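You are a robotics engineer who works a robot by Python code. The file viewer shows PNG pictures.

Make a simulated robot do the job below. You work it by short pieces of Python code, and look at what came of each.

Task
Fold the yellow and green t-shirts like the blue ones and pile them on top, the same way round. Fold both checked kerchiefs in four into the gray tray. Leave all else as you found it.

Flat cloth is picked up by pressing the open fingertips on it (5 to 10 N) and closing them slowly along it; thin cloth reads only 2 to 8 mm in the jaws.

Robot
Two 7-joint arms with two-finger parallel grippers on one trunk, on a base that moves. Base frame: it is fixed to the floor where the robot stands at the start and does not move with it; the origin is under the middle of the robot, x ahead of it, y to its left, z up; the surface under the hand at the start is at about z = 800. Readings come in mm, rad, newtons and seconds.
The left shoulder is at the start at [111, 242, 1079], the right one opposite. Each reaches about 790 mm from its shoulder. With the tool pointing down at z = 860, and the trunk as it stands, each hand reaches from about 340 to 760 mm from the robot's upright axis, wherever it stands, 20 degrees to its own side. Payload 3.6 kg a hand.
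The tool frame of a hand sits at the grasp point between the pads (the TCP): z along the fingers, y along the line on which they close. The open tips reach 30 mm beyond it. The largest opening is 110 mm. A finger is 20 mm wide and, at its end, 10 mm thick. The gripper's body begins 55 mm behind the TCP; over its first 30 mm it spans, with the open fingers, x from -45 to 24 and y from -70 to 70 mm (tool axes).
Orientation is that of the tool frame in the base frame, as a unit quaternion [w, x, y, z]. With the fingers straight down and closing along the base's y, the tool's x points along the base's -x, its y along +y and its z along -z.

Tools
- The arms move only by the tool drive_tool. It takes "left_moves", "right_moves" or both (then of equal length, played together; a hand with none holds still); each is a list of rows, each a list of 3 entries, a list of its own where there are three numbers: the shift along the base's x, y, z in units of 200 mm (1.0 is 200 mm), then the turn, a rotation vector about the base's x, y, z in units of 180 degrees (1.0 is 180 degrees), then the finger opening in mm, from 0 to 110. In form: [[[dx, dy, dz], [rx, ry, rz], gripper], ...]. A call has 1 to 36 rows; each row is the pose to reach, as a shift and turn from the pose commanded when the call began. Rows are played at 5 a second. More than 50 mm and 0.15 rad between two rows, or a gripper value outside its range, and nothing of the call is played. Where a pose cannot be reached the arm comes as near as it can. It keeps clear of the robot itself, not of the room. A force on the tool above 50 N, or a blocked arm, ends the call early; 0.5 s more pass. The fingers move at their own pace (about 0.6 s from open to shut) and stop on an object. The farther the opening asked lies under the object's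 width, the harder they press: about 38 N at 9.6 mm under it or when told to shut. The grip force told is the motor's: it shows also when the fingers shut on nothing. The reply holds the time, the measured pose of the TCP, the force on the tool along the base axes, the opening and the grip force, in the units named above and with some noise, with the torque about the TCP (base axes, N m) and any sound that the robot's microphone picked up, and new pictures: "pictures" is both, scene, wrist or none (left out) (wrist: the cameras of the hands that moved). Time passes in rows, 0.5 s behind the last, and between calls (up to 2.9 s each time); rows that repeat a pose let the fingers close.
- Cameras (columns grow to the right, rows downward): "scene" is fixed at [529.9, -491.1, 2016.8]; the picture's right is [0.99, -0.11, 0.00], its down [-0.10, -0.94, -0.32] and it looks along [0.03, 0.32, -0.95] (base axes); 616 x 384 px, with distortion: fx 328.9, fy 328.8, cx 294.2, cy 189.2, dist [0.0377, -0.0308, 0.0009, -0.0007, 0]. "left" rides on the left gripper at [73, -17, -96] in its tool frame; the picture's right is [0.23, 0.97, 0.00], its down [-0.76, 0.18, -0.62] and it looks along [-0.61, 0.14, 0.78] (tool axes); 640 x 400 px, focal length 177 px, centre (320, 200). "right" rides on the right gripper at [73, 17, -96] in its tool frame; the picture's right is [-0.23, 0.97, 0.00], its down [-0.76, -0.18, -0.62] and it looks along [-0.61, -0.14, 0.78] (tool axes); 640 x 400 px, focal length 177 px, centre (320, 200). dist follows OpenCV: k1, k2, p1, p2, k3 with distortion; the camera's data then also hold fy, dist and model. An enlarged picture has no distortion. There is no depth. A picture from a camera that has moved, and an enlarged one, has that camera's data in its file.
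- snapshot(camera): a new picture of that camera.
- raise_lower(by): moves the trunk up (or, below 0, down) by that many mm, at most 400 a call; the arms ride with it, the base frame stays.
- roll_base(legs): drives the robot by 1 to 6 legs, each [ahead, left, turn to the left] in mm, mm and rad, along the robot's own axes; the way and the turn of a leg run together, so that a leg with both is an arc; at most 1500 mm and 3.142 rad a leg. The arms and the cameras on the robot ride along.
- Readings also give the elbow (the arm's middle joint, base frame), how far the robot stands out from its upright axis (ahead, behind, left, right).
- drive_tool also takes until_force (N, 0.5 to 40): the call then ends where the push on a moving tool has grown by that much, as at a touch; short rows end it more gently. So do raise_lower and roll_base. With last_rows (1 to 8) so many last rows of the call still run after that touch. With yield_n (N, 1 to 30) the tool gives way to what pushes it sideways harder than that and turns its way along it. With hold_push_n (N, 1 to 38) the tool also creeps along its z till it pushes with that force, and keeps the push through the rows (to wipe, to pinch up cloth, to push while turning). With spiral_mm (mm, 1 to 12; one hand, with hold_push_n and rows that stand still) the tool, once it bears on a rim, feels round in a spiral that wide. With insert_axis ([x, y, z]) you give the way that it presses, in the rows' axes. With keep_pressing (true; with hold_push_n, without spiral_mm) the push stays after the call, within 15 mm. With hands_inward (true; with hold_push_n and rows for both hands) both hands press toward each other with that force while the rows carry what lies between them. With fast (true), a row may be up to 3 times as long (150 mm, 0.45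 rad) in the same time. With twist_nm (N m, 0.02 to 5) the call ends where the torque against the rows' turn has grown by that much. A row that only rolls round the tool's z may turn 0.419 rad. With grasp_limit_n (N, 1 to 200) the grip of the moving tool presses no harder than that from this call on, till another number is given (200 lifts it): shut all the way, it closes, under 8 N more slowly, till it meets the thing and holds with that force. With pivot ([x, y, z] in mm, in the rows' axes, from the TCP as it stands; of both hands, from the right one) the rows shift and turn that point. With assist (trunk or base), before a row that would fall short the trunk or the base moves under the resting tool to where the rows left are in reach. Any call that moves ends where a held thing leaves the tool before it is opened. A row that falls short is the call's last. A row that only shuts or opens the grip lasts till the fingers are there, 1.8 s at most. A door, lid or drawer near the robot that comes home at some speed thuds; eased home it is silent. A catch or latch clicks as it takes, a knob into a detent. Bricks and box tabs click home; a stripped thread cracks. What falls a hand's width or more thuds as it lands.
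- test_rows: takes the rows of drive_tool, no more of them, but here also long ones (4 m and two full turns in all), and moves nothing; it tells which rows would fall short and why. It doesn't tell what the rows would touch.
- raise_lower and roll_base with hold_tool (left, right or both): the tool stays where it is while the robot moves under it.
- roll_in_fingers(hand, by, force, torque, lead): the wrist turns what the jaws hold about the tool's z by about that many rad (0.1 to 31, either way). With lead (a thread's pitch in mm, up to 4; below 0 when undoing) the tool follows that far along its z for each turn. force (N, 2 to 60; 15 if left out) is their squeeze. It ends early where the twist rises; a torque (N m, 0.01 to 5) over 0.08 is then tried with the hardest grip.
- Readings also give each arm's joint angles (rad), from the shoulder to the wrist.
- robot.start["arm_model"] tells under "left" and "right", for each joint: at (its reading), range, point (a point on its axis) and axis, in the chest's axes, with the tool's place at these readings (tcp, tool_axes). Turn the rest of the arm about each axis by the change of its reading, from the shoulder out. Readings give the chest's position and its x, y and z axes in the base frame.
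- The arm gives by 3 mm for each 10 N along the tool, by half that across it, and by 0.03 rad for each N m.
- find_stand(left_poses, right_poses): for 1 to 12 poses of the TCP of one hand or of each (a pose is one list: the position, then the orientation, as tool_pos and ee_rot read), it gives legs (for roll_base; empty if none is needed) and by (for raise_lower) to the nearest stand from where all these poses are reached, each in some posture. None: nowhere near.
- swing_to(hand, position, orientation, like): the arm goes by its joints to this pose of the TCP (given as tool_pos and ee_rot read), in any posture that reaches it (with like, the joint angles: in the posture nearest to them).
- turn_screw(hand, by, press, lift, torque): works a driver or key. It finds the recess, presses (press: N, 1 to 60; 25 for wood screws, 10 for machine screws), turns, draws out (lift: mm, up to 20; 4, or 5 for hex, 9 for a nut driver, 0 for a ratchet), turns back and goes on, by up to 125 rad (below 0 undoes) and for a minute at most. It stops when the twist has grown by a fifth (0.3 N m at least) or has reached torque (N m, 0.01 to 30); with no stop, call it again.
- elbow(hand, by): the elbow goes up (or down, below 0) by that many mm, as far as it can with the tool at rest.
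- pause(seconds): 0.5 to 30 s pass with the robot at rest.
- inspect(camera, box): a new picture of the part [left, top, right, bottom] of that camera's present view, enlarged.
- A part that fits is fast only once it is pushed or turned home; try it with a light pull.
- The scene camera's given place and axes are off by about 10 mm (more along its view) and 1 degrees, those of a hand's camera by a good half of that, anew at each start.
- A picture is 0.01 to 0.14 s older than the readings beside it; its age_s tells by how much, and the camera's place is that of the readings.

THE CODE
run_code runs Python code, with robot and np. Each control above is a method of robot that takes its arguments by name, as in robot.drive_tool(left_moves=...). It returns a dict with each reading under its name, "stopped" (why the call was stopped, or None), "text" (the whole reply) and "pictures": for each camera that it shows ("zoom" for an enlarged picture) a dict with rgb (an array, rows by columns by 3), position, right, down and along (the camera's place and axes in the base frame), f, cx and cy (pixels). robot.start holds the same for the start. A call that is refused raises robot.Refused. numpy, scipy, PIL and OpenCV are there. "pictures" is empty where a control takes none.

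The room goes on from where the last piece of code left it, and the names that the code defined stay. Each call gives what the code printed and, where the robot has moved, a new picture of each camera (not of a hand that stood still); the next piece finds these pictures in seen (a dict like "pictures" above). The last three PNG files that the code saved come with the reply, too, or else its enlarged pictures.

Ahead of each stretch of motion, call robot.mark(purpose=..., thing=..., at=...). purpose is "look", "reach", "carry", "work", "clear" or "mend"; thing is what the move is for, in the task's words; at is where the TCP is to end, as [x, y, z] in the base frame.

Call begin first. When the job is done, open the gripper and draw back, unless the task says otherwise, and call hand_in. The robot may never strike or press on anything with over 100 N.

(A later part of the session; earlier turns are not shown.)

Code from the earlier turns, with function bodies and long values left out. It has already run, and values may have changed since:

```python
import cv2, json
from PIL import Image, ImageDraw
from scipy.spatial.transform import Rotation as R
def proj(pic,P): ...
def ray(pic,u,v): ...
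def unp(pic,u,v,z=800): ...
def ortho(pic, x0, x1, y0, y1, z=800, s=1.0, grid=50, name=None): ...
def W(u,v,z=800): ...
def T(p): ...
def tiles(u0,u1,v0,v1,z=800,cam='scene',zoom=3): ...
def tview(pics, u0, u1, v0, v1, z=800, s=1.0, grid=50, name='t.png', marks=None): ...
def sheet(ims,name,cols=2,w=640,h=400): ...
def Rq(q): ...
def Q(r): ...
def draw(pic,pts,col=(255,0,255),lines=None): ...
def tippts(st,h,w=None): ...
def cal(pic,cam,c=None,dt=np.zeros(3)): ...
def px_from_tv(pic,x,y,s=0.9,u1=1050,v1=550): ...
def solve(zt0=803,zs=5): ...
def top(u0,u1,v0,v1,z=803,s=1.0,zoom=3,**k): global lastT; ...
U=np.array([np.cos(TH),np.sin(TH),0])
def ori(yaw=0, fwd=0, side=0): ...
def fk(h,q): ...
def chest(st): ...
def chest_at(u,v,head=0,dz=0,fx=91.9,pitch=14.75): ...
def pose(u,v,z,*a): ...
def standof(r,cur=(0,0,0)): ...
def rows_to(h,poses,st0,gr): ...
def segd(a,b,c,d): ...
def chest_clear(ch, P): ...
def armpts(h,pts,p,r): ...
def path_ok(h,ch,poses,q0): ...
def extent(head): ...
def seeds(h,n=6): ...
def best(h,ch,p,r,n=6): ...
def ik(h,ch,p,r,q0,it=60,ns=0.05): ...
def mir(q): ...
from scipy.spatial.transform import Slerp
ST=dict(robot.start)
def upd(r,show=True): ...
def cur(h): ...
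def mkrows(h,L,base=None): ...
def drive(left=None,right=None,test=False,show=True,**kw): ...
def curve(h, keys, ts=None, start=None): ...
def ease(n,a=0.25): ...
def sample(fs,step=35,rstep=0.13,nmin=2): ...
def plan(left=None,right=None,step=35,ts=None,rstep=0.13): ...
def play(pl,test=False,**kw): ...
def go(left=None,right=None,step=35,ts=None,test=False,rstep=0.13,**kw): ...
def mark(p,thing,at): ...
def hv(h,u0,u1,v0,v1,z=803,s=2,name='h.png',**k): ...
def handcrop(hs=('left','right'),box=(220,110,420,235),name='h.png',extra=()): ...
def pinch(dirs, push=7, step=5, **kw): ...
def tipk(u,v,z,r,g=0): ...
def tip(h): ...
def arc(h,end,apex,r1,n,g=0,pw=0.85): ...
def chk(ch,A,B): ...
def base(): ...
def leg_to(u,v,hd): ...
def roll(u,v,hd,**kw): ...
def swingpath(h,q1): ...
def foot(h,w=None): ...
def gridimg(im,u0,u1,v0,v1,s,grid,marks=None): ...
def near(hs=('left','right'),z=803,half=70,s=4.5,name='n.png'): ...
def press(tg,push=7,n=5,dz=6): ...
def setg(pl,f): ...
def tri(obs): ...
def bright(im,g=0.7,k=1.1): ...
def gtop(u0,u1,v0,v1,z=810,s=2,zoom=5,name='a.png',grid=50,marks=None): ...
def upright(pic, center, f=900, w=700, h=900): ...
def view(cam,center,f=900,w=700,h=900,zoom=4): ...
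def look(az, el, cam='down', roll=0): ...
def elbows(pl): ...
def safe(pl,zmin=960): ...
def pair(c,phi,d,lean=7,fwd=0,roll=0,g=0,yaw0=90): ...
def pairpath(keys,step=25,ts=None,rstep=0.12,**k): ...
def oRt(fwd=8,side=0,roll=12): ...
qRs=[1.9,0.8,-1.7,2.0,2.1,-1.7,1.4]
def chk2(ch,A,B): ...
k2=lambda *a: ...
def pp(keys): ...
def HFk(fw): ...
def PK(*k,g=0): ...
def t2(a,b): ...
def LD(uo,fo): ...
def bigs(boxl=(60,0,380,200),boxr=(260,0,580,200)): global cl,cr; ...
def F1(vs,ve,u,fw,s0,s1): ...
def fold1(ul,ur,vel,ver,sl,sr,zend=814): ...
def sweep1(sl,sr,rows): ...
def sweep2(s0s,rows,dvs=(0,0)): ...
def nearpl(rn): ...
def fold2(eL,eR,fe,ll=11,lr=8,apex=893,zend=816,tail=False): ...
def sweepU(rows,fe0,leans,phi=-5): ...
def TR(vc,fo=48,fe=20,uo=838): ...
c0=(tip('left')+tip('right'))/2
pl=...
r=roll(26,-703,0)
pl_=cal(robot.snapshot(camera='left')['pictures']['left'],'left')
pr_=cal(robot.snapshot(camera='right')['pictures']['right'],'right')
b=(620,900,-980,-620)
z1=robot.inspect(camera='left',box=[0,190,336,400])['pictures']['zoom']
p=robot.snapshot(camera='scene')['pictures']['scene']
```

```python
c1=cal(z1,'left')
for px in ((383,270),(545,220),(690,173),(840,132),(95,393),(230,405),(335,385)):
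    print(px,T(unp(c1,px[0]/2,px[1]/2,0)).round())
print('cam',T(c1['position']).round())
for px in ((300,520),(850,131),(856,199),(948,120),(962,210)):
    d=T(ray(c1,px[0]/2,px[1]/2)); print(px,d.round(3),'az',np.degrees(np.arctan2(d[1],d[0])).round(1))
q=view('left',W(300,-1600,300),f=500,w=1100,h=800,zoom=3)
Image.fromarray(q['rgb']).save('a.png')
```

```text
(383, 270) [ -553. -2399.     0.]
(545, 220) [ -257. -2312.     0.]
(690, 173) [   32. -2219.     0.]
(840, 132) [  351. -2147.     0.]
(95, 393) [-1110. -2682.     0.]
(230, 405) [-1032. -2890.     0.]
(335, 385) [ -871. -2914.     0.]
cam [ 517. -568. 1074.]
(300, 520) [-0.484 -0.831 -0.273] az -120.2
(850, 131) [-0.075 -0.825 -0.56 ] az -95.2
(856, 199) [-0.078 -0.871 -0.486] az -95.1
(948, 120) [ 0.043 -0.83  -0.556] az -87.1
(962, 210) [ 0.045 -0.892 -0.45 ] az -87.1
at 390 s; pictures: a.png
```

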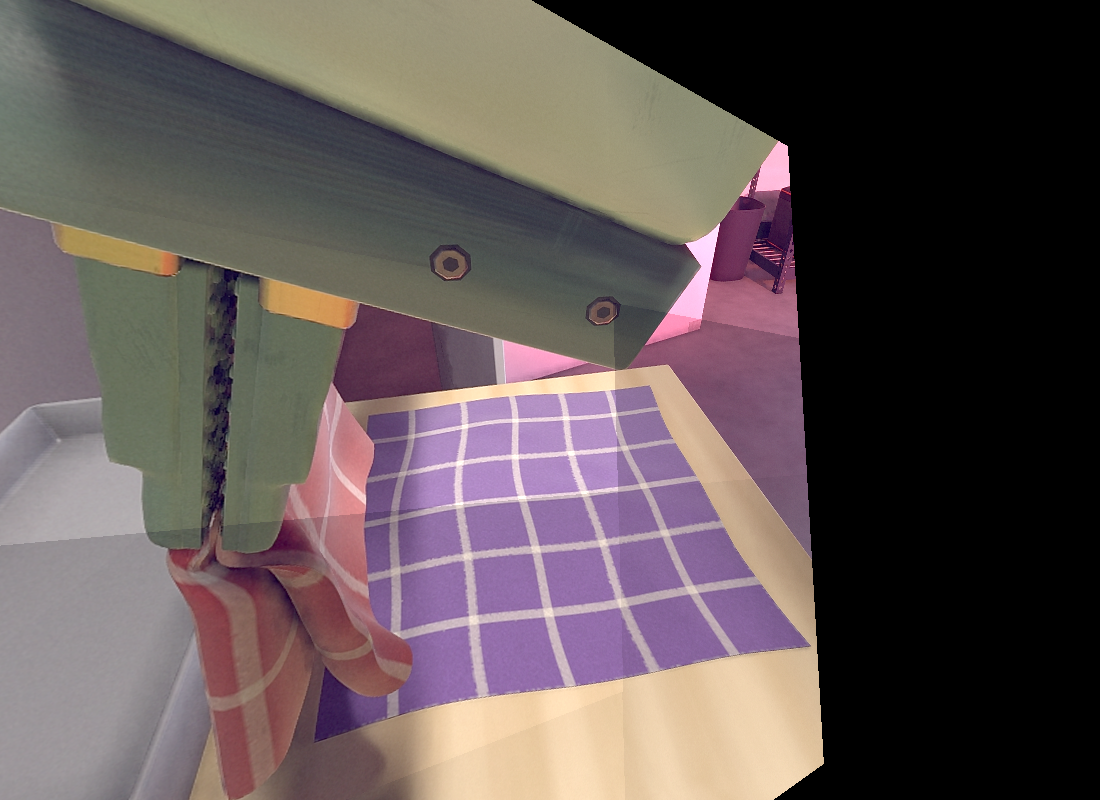

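```python
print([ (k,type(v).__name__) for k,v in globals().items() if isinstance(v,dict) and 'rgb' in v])
for k,v in list(globals().items()):
    if isinstance(v,dict) and 'rgb' in v and 'position' in v: print(k,T(v['position']).round(),T(v['along']).round(2),round(v['f']))
s=robot.start['pictures']
Image.fromarray(np.hstack([bright(s['left']['rgb'],0.6,1.0),bright(s['right']['rgb'],0.6,1.0)])).save('a.png')
print(T(s['left']['position']).round(),T(s['right']['position']).round())
```

```text
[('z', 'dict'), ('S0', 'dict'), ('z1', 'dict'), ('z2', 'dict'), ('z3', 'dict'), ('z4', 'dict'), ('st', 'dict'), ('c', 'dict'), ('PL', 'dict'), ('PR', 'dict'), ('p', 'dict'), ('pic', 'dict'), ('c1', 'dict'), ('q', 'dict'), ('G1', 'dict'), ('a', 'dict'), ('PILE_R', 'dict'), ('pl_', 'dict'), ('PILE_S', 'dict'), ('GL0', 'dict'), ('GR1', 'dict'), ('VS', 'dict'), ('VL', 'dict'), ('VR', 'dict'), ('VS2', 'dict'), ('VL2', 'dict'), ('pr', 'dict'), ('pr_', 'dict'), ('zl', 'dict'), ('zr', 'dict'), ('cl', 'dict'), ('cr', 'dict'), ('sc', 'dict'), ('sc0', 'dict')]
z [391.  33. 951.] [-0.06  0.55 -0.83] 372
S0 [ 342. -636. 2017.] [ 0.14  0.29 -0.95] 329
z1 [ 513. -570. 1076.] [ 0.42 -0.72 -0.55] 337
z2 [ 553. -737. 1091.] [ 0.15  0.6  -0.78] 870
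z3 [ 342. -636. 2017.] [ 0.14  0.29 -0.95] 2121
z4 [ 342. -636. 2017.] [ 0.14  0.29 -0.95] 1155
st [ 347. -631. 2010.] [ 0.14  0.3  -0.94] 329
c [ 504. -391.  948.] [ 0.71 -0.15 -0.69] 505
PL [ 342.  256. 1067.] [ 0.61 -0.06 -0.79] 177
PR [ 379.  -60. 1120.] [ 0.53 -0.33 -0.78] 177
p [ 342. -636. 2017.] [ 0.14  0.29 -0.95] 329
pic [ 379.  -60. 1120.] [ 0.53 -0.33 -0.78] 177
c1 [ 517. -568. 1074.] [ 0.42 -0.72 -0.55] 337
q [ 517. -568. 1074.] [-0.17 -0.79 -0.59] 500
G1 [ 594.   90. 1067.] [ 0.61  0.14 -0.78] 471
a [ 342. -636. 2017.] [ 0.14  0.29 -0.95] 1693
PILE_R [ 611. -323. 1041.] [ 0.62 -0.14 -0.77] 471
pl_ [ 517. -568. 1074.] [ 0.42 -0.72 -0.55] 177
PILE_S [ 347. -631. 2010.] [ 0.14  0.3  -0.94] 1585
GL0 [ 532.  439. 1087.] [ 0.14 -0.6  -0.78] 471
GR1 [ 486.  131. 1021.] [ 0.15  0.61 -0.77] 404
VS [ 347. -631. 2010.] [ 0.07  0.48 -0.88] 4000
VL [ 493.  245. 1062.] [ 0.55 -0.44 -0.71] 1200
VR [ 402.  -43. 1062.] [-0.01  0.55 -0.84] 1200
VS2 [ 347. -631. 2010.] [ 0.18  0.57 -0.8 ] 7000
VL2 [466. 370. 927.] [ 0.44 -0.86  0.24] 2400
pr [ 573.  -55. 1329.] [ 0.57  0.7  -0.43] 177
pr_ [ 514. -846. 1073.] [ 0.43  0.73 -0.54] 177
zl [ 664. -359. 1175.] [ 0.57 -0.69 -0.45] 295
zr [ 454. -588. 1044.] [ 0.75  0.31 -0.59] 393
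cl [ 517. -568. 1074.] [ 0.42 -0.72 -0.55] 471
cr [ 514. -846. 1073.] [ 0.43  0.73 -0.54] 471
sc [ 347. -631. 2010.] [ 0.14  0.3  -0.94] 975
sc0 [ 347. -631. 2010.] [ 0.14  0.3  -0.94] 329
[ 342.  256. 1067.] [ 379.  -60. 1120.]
at 390 s; pictures: a.png
```

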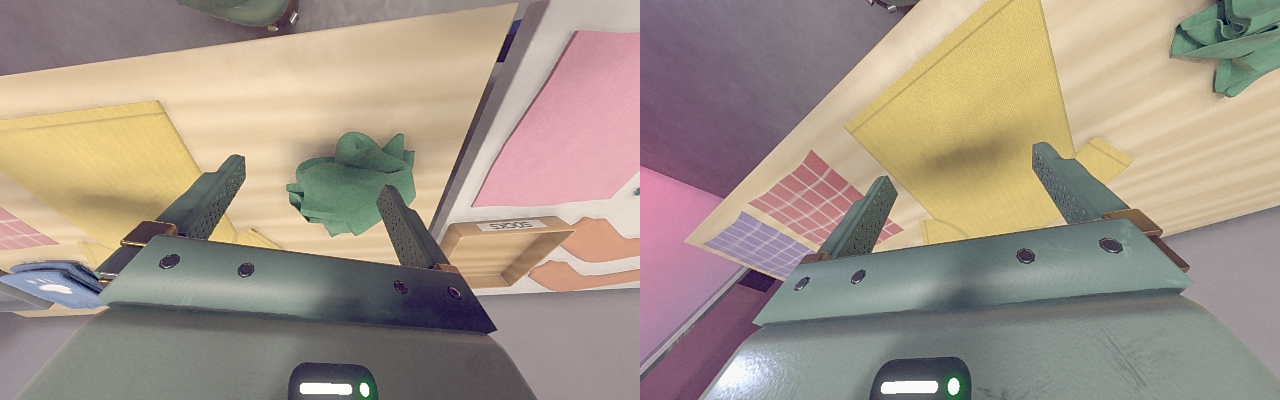

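```python
sR=cal(robot.start['pictures']['right'],'right')
q,P=upright(sR,W(500,-2000,300),700,1000,700)
uv=np.nan_to_num(proj(sR,P),nan=-10).astype(np.float32)
im=cv2.remap(np.ascontiguousarray(sR['rgb']),uv[...,0],uv[...,1],cv2.INTER_CUBIC)
Image.fromarray(bright(im,0.55,1.0)).save('a.png'); qS=q
Image.fromarray(bright(sR['rgb'][150:400,0:200],0.55,1.0)).resize((800,1000),Image.LANCZOS).save('b.png')
print(T(sR['position']))
```

```text
[ 383.269  -60.195 1116.284]
at 390 s; pictures: a.png, b.png
```

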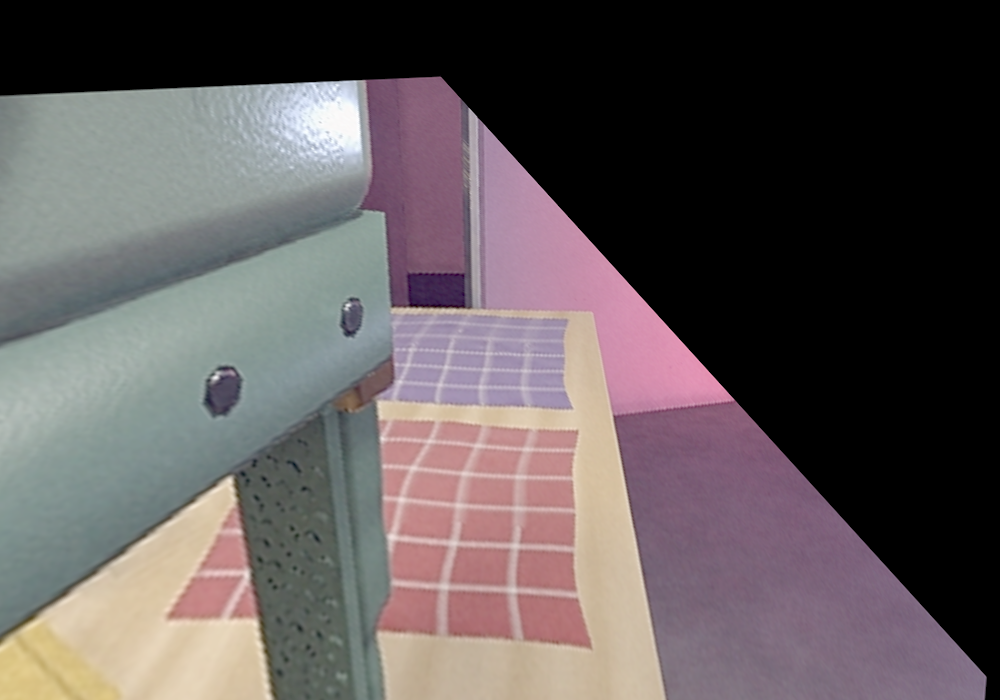

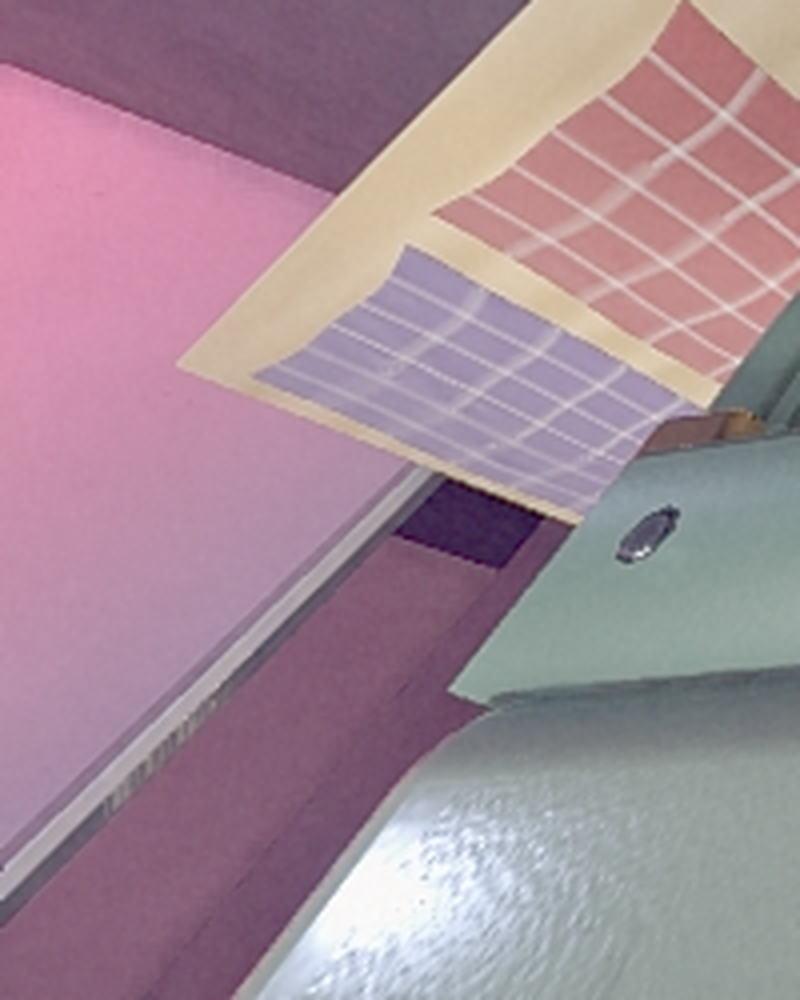

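```python
def az(pic,px): d=T(ray(pic,*px)); return d[:2]/np.linalg.norm(d[:2])
def isect(p1,d1,p2,d2): t=np.linalg.solve(np.array([d1,-d2]).T,p2-p1); return (p1+d1*t[0]).round()
pS=T(sR['position'])[:2]; pL=T(c1['position'])[:2]
for nm,a_,b_ in (('edge robot side',(477,200),(850/2,165/2)),('edge far side',(469,200),(863/2,165/2)),('hinge',(463,200),(955/2,165/2))):
    dS,dL=az(qS,a_),az(c1,b_); print(nm,np.degrees(np.arctan2(dS[1],dS[0])).round(2),np.degrees(np.arctan2(dL[1],dL[0])).round(2),isect(pS,dS,pL,dL))
print('floor line from start',T(unp(qS,620,415,0)).round(),T(unp(qS,730,402,0)).round())
```

```text
edge robot side -84.68 -95.38 [  473. -1027.]
edge far side -84.03 -94.4 [  483. -1010.]
hinge -83.55 -87.1 [  578. -1782.]
floor line from start [  105. -2172.     0.] [ -289. -2292.     0.]
at 390 s; pictures: none, as the robot has not moved
```

```python
print('corner start',T(unp(qS,594.5,312.5,800)).round(1),' corner now',T(unp(c1,485/2,187/2,800)).round(1))
print('purple near-right: start',T(unp(qS,567,318,801)).round(1),'now',T(unp(c1,533/2,143/2,801)).round(1))
for nm,pic,px in (('start',qS,(594.5,312.5)),('now',c1,(485/2,187/2))):
    d=az(pic,px); pp_=T(pic['position'])[:2]
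    for ref in ((312,-960),(309,-966)):
        e=np.array(ref)-pp_; print(nm,ref,np.degrees(np.arctan2(d[1],d[0])-np.arctan2(e[1],e[0])).round(2))
z5=robot.inspect(camera='left',box=[200,200,306,266])['pictures']['zoom']; c5=cal(z5,'left')
Image.fromarray(bright(z5['rgb'],0.55,1.0)).resize((1280,800),Image.LANCZOS).save('a.png')
z6=robot.inspect(camera='scene',box=[340,320,500,384])['pictures']['zoom']
Image.fromarray(bright(z6['rgb'],0.55,1.0)).resize((1232,768),Image.LANCZOS).save('b.png')
q_=np.array(ST['right_joint angles']); ch=chest(ST); t,Rm,pts,axs=fk('right',q_); print([T(x).round() for x in ch[0]+pts@ch[1].T])
```

```text
corner start [ 310.1 -948.7  800. ]  corner now [ 310.6 -969.4  800. ]
purple near-right: start [ 347.6 -922.3  801. ] now [ 342.  -935.5  801. ]
start (312, -960) -0.18
start (309, -966) -0.02
now (312, -960) 0.39
now (309, -966) 0.38
[array([ 137., -852., 1079.]), array([ 137., -920., 1079.]), array([ 215., -971., 1087.]), array([  413., -1065.,  1111.]), array([ 456., -983., 1137.]), array([ 488., -795., 1181.]), array([ 510., -786., 1132.])]
at 390 s; pictures: a.png, b.png
```

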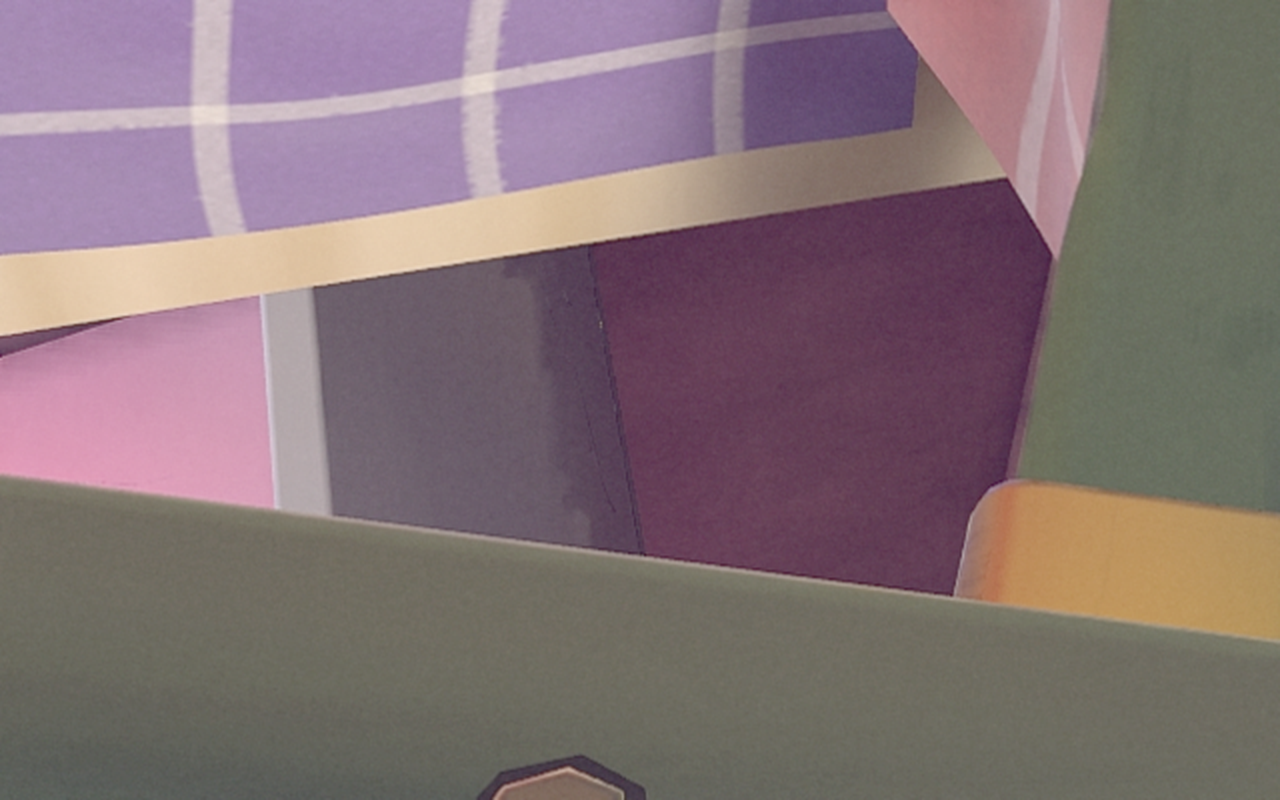

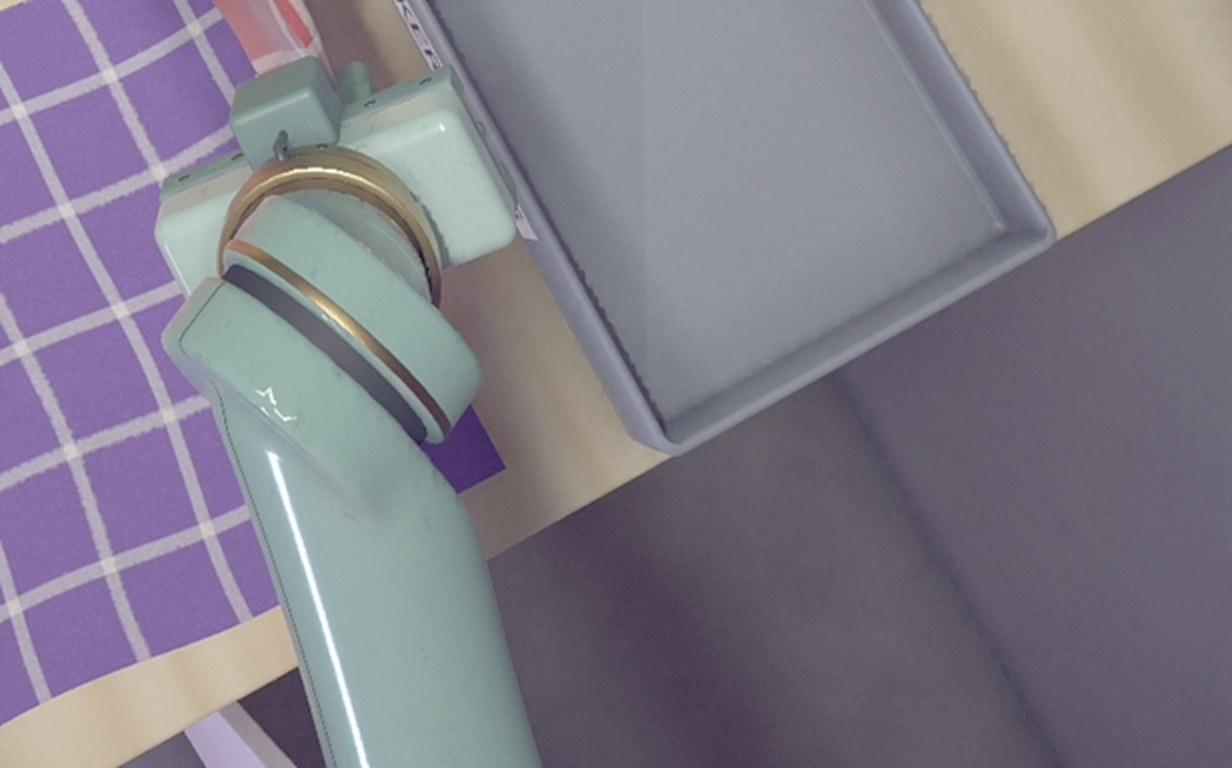

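```python
c6=cal(z6,'scene'); pC=T(c6['position'])[:2]
pL=T(c5['position'])[:2]
def A(d): return np.degrees(np.arctan2(d[1],d[0])).round(2)
for px in ((186,726),(207,767),(218,712),(262,767),(238,704),(292,767)):
    print(px,A(az(c6,(px[0]/2,px[1]/2))),T(ray(c6,px[0]/2,px[1]/2)).round(3))
for px in ((261,300),(275,505),(314,290),(331,512),(591,250),(644,552)):
    print('L',px,A(az(c5,(px[0]/2,px[1]/2))))
print(isect(pC,az(c6,(196/2,746/2)),pL,az(c5,(268/2,400/2))), isect(pC,az(c6,(240/2,740/2)),pL,az(c5,(322/2,400/2))))
print(isect(pC,az(c6,(196/2,746/2)),pS,az(qS,(477,200))))
```

```text
(186, 726) -74.66 [ 0.071 -0.261 -0.963]
(207, 767) -75.28 [ 0.072 -0.273 -0.959]
(218, 712) -72.4 [ 0.083 -0.261 -0.962]
(262, 767) -72.61 [ 0.088 -0.28  -0.956]
(238, 704) -71.05 [ 0.09  -0.262 -0.961]
(292, 767) -71.24 [ 0.096 -0.283 -0.954]
L (261, 300) -95.66
L (275, 505) -95.64
L (314, 290) -94.34
L (331, 512) -94.36
L (591, 250) -86.97
L (644, 552) -86.92
[  466. -1077.] [  479. -1054.]
[  484. -1144.]
at 390 s; pictures: none, as the robot has not moved
```

```python
PAN=np.array([[468,-1065],[590,-2000]],float)
def dpan(P):
    a,b=PAN; d=b-a; t=np.clip((P[:,:2]-a)@d/(d@d),0,1); return np.linalg.norm(P[:,:2]-(a+t[:,None]*d),axis=1).min()
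def armT(pts):
    P=np.array([T(x) for x in pts]); return np.vstack([np.linspace(P[i],P[i+1],6) for i in range(1,len(P)-1)])
def simarm(h,ch,poses,q0):
    q=np.array(q0,float); e=0; dp=1e9; ez=1e9; cl=1e9
    for p,r_ in poses:
        q,ep,er,pts=ik(h,ch,p,r_,q,ns=0); e=max(e,ep+200*er); dp=min(dp,dpan(armT(pts))); ez=min(ez,pts[3][2])
        cl=min(cl,chest_clear(ch,armpts(h,pts,p,r_))-50)
    return e,dp,ez,cl,q
def layk(vc,uo=836,fo=48,ue=705,fe=20,d=47.8): return [(760,vc,972,0,d,10,40),(uo,vc,935,0,d,10,fo),(uo-5,vc,908,0,d,10,fo),(790,vc,896,0,d,10,42),(735,vc,855,0,d,10,30),(ue,vc,820,0,d,10,fe),(ue-22,vc,826,0,d,10,fe),(ue-25,vc,880,0,d,10,fe)]
def trystand(u,v,hd,vc,**k):
    ch=chest_at(u,v,hd); Rz=R.from_rotvec([0,0,np.radians(hd)]); c=Rz.apply([552,-31,0])
    pl=pairpath([(u+c[0],v+c[1],982,hd,47.8,10,24)]+layk(vc,**k),step=45,rstep=0.2); o=[]
    for h in('left','right'): o.append(simarm(h,ch,[x[:2] for x in pl[h]],ST[h+'_joint angles']))
    return f'e{o[0][0]:3.0f},{o[1][0]:3.0f} pan{o[1][1]:4.0f} z{min(o[0][2],o[1][2]):4.0f}'
for vc in (-736,-874):
  print('slot',vc)
  for u in (25,70):
    for v in (-555,-600,-650,-700):
        print(u,v,[trystand(u,v,hd,vc) for hd in (0,-12,-24)])
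```

```text
slot -736
25 -555 ['e 42,  1 pan 106 z1000', 'e  1,  1 pan 129 z 972', 'e  1, 69 pan 146 z 960']
25 -600 ['e 10,  1 pan  84 z 998', 'e  1,  1 pan 104 z 961', 'e  1, 51 pan 124 z 956']
25 -650 ['e  1,  1 pan  58 z 967', 'e  1,  1 pan  77 z 951', 'e  1, 62 pan 101 z 956']
25 -700 ['e  1,  1 pan  34 z 955', 'e  1, 45 pan  51 z 944', 'e  1, 86 pan  82 z 960']
70 -555 ['e  1,  0 pan  77 z1002', 'e  1,  1 pan 102 z 961', 'e  1,  1 pan 119 z 956']
70 -600 ['e  1,  0 pan  51 z 965', 'e  1,  1 pan  75 z 951', 'e  1,  1 pan  94 z 954']
70 -650 ['e  1,  0 pan  22 z 952', 'e  1,  1 pan  47 z 943', 'e  1, 10 pan  69 z 958']
70 -700 ['e  1,  0 pan   0 z 941', 'e  1,  1 pan  18 z 939', 'e  1, 40 pan  50 z 966']
slot -874
25 -555 ['e167,  1 pan  49 z1008', 'e 72, 62 pan  69 z1048', 'e 44, 81 pan  92 z1029']
25 -600 ['e123,  1 pan  28 z1006', 'e 37,  1 pan  49 z1000', 'e  1, 69 pan  74 z 982']
25 -650 ['e 75,  1 pan   6 z1003', 'e 74,  1 pan  29 z 996', 'e  1, 64 pan  56 z 968']
25 -700 ['e 37,  1 pan   1 z 999', 'e  1,  1 pan  10 z 970', 'e  1, 72 pan  38 z 959']
70 -555 ['e150,  1 pan  31 z1011', 'e 38,  0 pan  47 z 995', 'e  1, 53 pan  71 z 985']
70 -600 ['e 97,  1 pan   6 z1010', 'e  1,  1 pan  24 z 992', 'e  1,  4 pan  51 z 973']
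70 -650 ['e 42,  1 pan   2 z1007', 'e  1,  0 pan   1 z 972', 'e  1,  1 pan  32 z 962']
70 -700 ['e  1,  0 pan   0 z 979', 'e  1,  1 pan   1 z 959', 'e  1,  1 pan  13 z 956']
at 390 s; pictures: none, as the robot has not moved
```

```python
def chk3(ch,A,B):
    o=[]
    for h,L,q0 in (('left',A,[1.9,0.6,-1.7,1.7,2.1,-1.7,1.4]),('right',B,qRs)):
        if not L: o.append((0,0,1e4,1e3)); continue
        q=ik(h,ch,*L[0],q0,60)[0]
        dense=[]
        for (p0,r0),(p1,r1) in zip(L[:-1],L[1:]):
            sl=Slerp([0,1],R.concatenate([r0,r1])); dense+=[(p0+(p1-p0)*s,sl(s)) for s in (0,0.5)]
        o.append(simarm(h,ch,dense+[L[-1]],q))
    return f'e{o[0][0]:3.0f},{o[1][0]:3.0f} pan{o[1][1]:4.0f} z{min(o[0][2],o[1][2]):4.0f} c{min(o[0][3],o[1][3]):3.0f}'
for st_ in ((25,-555,-12),(30,-565,-11),(25,-545,-13),(25,-575,-10)):
    ch=chest_at(*st_); print(st_,'red',trystand(*st_,-734))
    for vs in (-460,-490):
        print('  F1',vs,chk3(ch,[k2(360,-688,800,ori(0,-4,0)),k2(360,-600,830,ori(0,-4,0))]+F1(vs,vs-215,360,-4,0,18),[k2(592,-693,800,ori(0,8,0)),k2(592,-600,830,ori(0,8,0))]+F1(vs-5,vs-220,592,8,0,28)))
        vc=vs-185
        print('  F2',chk3(ch,*pp([(600,vc,800,0,50,10,-3),(560,vc,865,0,50,10,0),(480,vc,890,0,50,10,3),(385,vc,816,0,50,10,5),(355,vc,830,0,50,10,0)])))
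    print('  single',chk3(ch,[],[k2(480,-660,800,ori(90,-4,0)),k2(520,-720,950,ori(90,10,0)),k2(740,-870,975,ori(90,38,0)),k2(835,-877,910,ori(90,48,0)),k2(790,-877,895,ori(90,42,0)),k2(705,-877,820,ori(90,20,0)),k2(680,-877,860,ori(90,20,0))]))
```

```text
(25, -555, -12) red e  1,  1 pan 130 z 971
  F1 -460 e 17, 72 pan 131 z 986 c 45
  F2 e  1,  1 pan 145 z1014 c 48
  F1 -490 e  0, 18 pan 128 z 948 c 51
  F2 e  1,  1 pan 139 z1015 c 54
  single e  0,  0 pan 107 z1002 c147
(30, -565, -11) red e  1,  1 pan 120 z 969
  F1 -460 e 22, 69 pan 122 z 984 c 41
  F2 e  1,  1 pan 133 z1014 c 43
  F1 -490 e  6, 10 pan 116 z 955 c 46
  F2 e  1,  1 pan 128 z1015 c 48
  single e  0,  0 pan  96 z1000 c142
(25, -545, -13) red e  1,  1 pan 136 z 973
  F1 -460 e 16, 70 pan 137 z 986 c 46
  F2 e  1,  1 pan 153 z1014 c 49
  F1 -490 e  0, 13 pan 132 z 955 c 52
  F2 e  1,  1 pan 146 z1015 c 56
  single e  0,  0 pan 114 z1003 c149
(25, -575, -10) red e  1,  1 pan 116 z 969
  F1 -460 e 18, 76 pan 116 z 995 c 45
  F2 e  1,  1 pan 129 z1014 c 47
  F1 -490 e  3, 27 pan 118 z 943 c 50
  F2 e  1,  1 pan 124 z1015 c 52
  single e  0,  0 pan  93 z1001 c143
at 390 s; pictures: none, as the robot has not moved
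```

```python
mark('mend','red checked kerchief',W(545,-655,1010))
r=roll(26,-550,-13)
print(r['stopped'],tip('left'),tip('right'),T(ST['right_elbow']).round())
pl_=cal(robot.snapshot(camera='left')['pictures']['left'],'left')
pr_=cal(robot.snapshot(camera='right')['pictures']['right'],'right')
b=(620,900,-980,-620)
sheet([gridimg(bright(tview([pl_],*b,845,1.8,name=None),0.6,1.0),*b,1.8,20,None),gridimg(bright(tview([pr_],*b,845,1.8,name=None),0.6,1.0),*b,1.8,20,None)],'b.png',w=648,h=504)
z6b=robot.inspect(camera='scene',box=[340,320,500,384])['pictures']['zoom']
Image.fromarray(bright(z6b['rgb'],0.55,1.0)).resize((1232,768),Image.LANCZOS).save('a.png')
```

```text
l [ 556.8 -650.8 1008.5] F [-0.4 -1.5  0.6] open 2.5 g 37.6 q [ 1.73  0.31 -1.12  1.83  1.96 -2.22  0.59]
r [ 533.3 -754.2 1009.4] F [ 0.3  1.1 -0.2] open 3.2 g 11.2 q [ 1.92  0.57 -1.35  1.94  1.97 -1.88  0.39]
['stops so far: 2']
base [  26.  -549.2  -12.8] chest [ 117. -570. 1084.]
None [ 567.476 -658.166  981.449] [ 546.186 -752.073  982.371] [  316. -1013.  1112.]
at 392 s; pictures: scene, right, left, b.png, a.png
```

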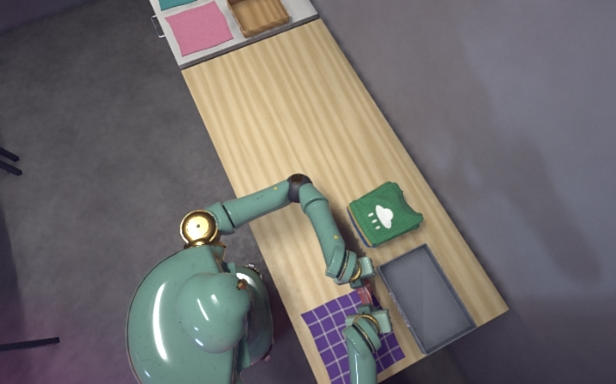

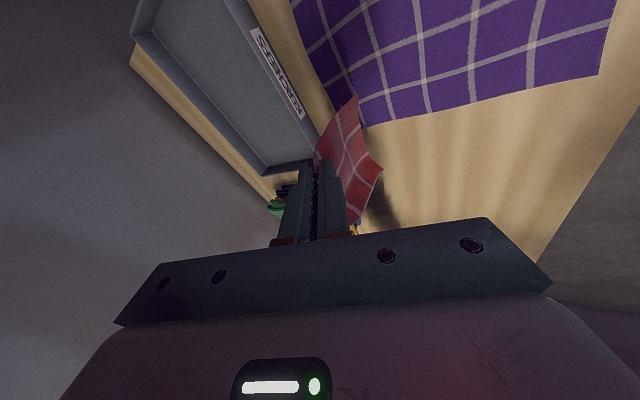

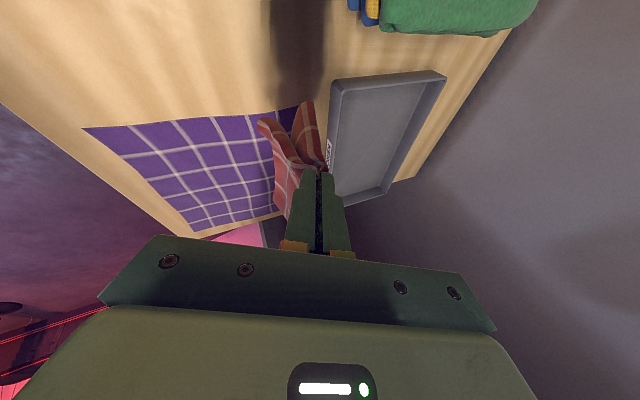

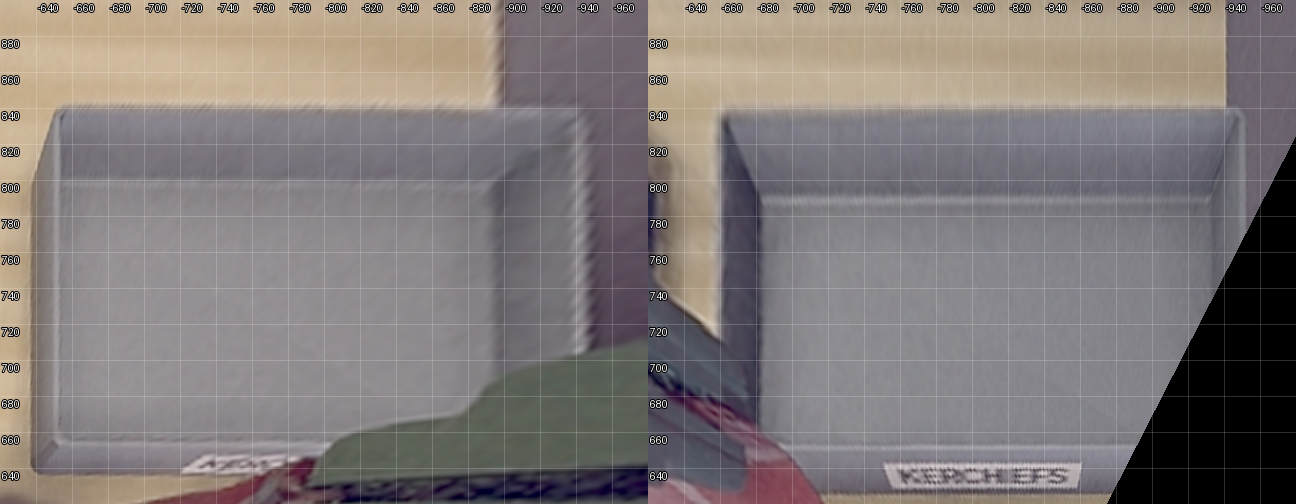

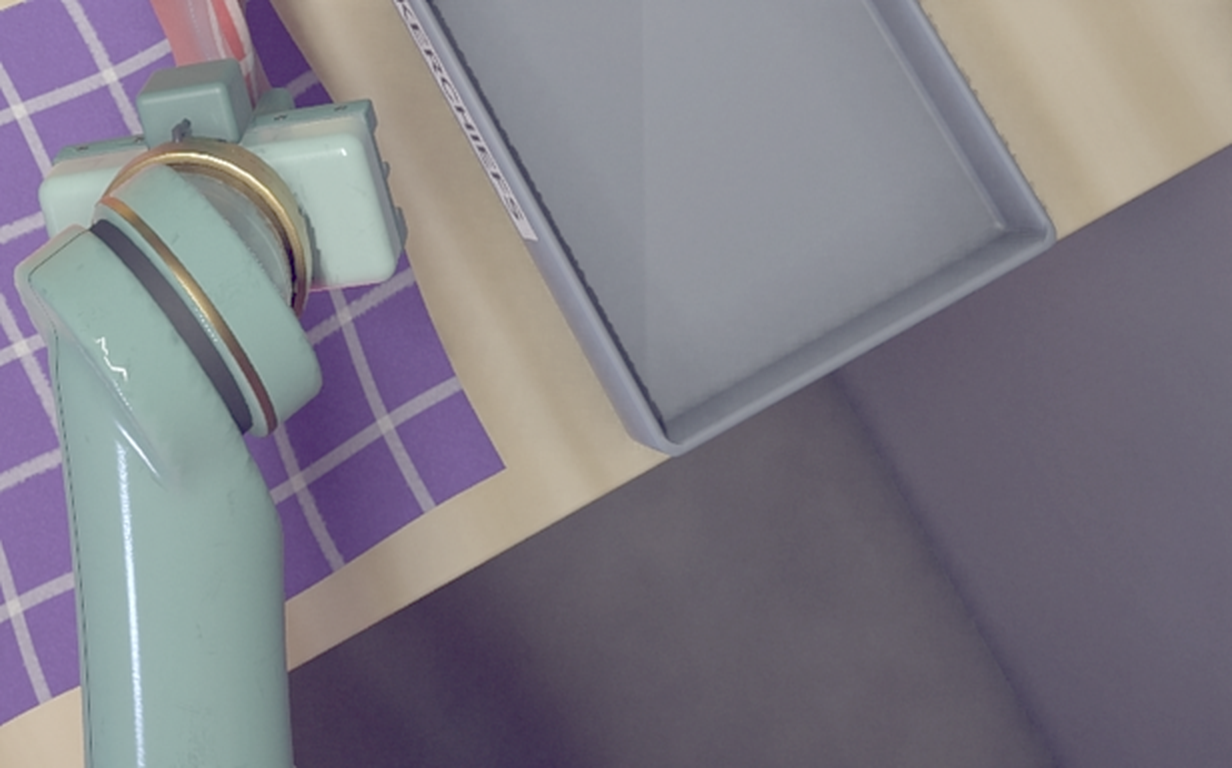

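```python
def panchk(pl):
    e,dp,ez,cl,q=simarm('right',chest(ST),[x[:2] for x in pl['right']],ST['right_joint angles']); print('panel',round(dp)); return dp>92
c0=(tip('left')+tip('right'))/2
for uo,fo in ((848,54),(843,51),(838,49),(832,48)):
    K=[(*c0,-12.8,48.1,10,24),(660,-724,984,-5,47.9,10,32),(770,-731,975,0,47.9,10,42),(uo-8,-731,945,0,47.9,10,fo-1),(uo,-731,916,0,47.9,10,fo)]
    pl=pairpath(K,step=24); print(uo); ok=safe(pl,930) and panchk(pl)
    if ok: break
if ok:
    mark('carry','red checked kerchief',pl['left'][-1][0])
    r=play(pl)
    print(T(ST['right_elbow']).round())
    bigs((160,40,440,215),(200,40,480,215))
    gtop(630,900,-990,-620,z=806,s=3,zoom=6,name='c.png',grid=20)
```

```text
848
test: every row is in reach
left lowest elbow [ 485. -429. 1024.] end q [ 1.62  0.02 -1.22  0.81  0.77 -1.2  -0.1 ]
right lowest elbow [ 386. -861. 1034.] end q [ 1.64  0.02 -1.12  0.57  1.2  -0.8  -1.05]
panel 134
l [ 824.1 -680.1  933.7] F [-0.3 -3.9  0. ] open 2.5 g 37.4 q [ 1.62  0.02 -1.21  0.81  0.78 -1.2  -0.11]
r [ 823.9 -781.9  932.3] F [-0.1  3.7  0.2] open 3.2 g 11.5 q [ 1.64  0.02 -1.12  0.58  1.21 -0.81 -1.06]
["left joints allow a turn about the tool's z of: [3.142, -3.665]", "right joints allow a turn about the tool's z of: [4.189, -1.92]", 'stops so far: 2']
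[ 386. -861. 1034.]
at 397 s; pictures: scene, right, left, a.png, b.png, c.png
```

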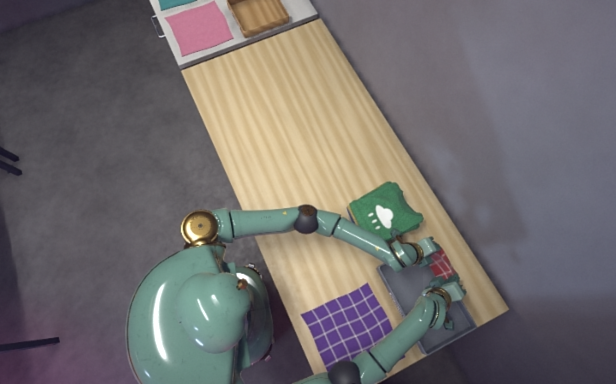

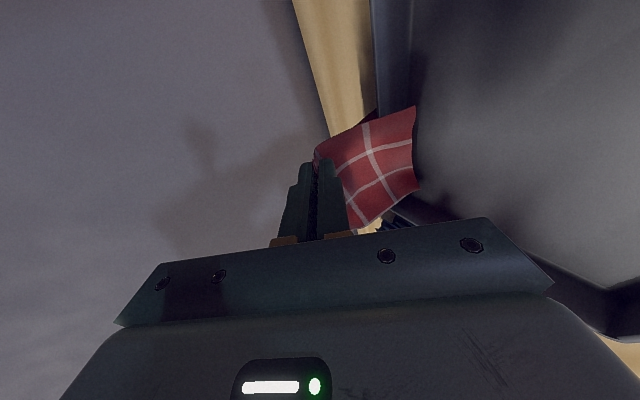

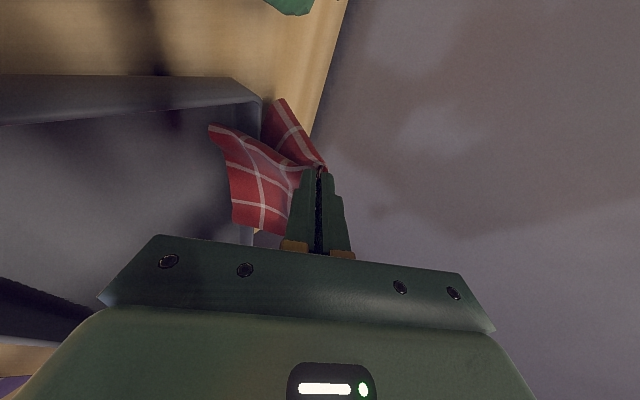

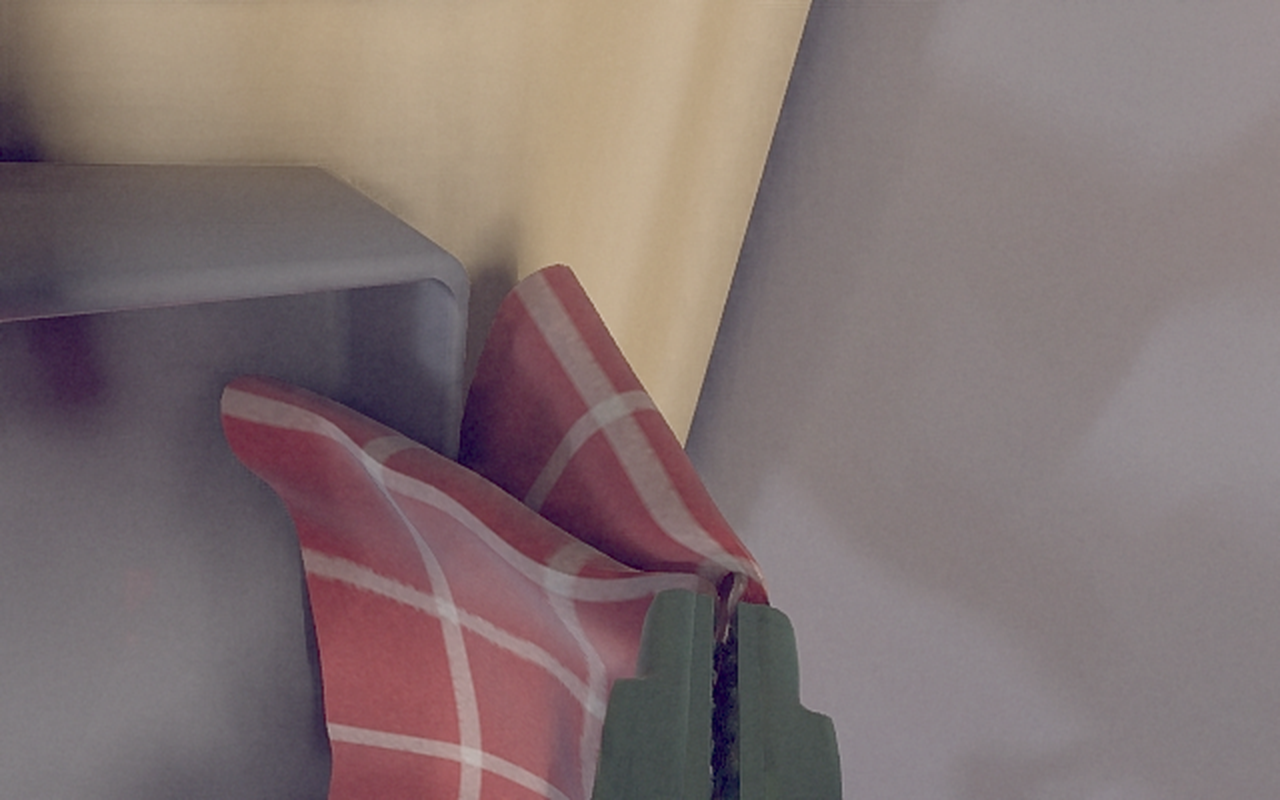

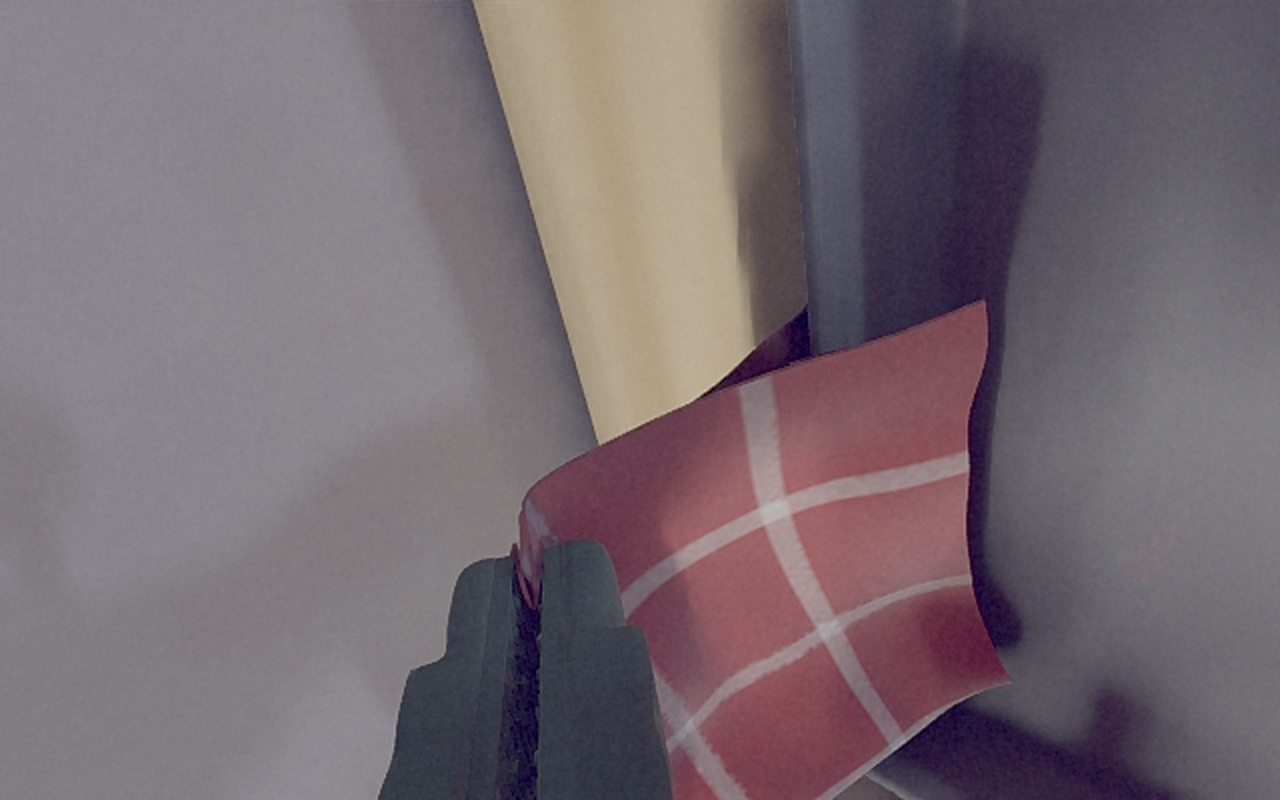

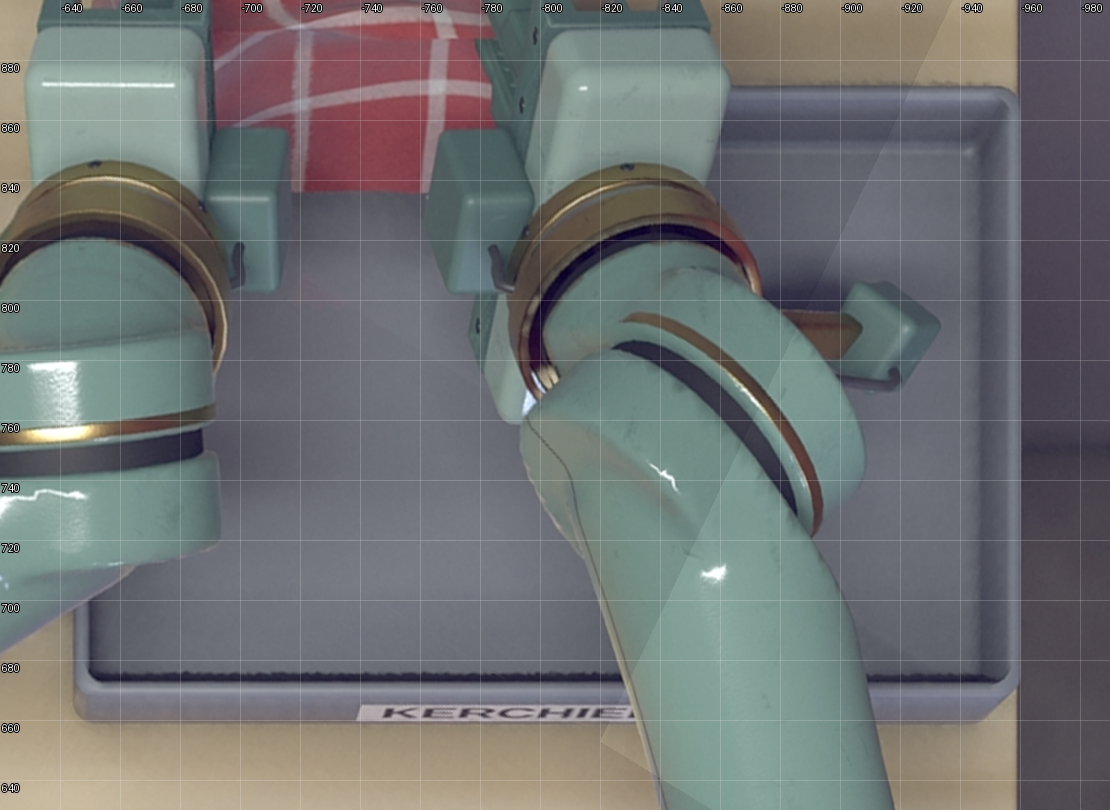

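```python
def tiltU(pl,f):
    out={}
    for h,L in pl.items():
        n=len(L); o=[]
        for i,(p,r_,g) in enumerate(L):
            t=p+r_.apply([0,0,30]); r2=R.from_rotvec(U*np.radians(f(i,n)))*r_; o.append((t-r2.apply([0,0,30]),r2,g))
        out[h]=o
    return out
K=[(848,-731,916,0,47.9,10,54),(834,-731.5,905,0,47,10,51),(800,-732,897,0,46.8,10,44),(765,-733,876,0,46.8,10,35),(733,-734,843,0,46.8,10,25),(716,-734,821,0,46.8,10,19)]
pl=tiltU(pairpath(K,step=18),lambda i,n:4*(i+1)/n)
for h in pl:
    p,r_,g=pl[h][-1]; print(h,T(r_.apply([0,0,1])).round(2),'cam',T(p+r_.apply([73,-17 if h=='left' else 17,-96])).round())
if safe(pl,930) and panchk(pl):
    mark('carry','red checked kerchief',pl['left'][-1][0])
    r=play(pl)
    bigs((220,60,500,235),(140,60,420,235))
    gtop(630,900,-990,-620,z=806,s=3,zoom=6,name='c.png',grid=20)
```

```text
left [ 0.32 -0.11 -0.94] cam [ 661. -601.  927.]
right [ 0.32  0.23 -0.92] cam [ 661. -880.  914.]
test: every row is in reach
left lowest elbow [ 476. -432.  991.] end q [ 1.5   0.   -1.06  0.94  1.33 -1.8  -0.01]
right lowest elbow [ 367. -912. 1004.] end q [ 1.54  0.19 -1.12  0.88  1.66 -1.52 -0.76]
panel 160
l [ 705.4 -683.8  849.1] F [ 0.2 -3.2  0.5] open 2.5 g 38.0 q [ 1.5   0.01 -1.08  0.96  1.34 -1.8   0.01]
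r [ 706.4 -788.   848.9] F [0.1 3.4 0. ] open 3.2 g 11.7 q [ 1.55  0.2  -1.13  0.9   1.66 -1.52 -0.74]
["left joints allow a turn about the tool's z of: [2.967, -3.316]", "right joints allow a turn about the tool's z of: [3.665, -2.269]", 'stops so far: 2']
at 399 s; pictures: scene, right, left, a.png, b.png, c.png
```

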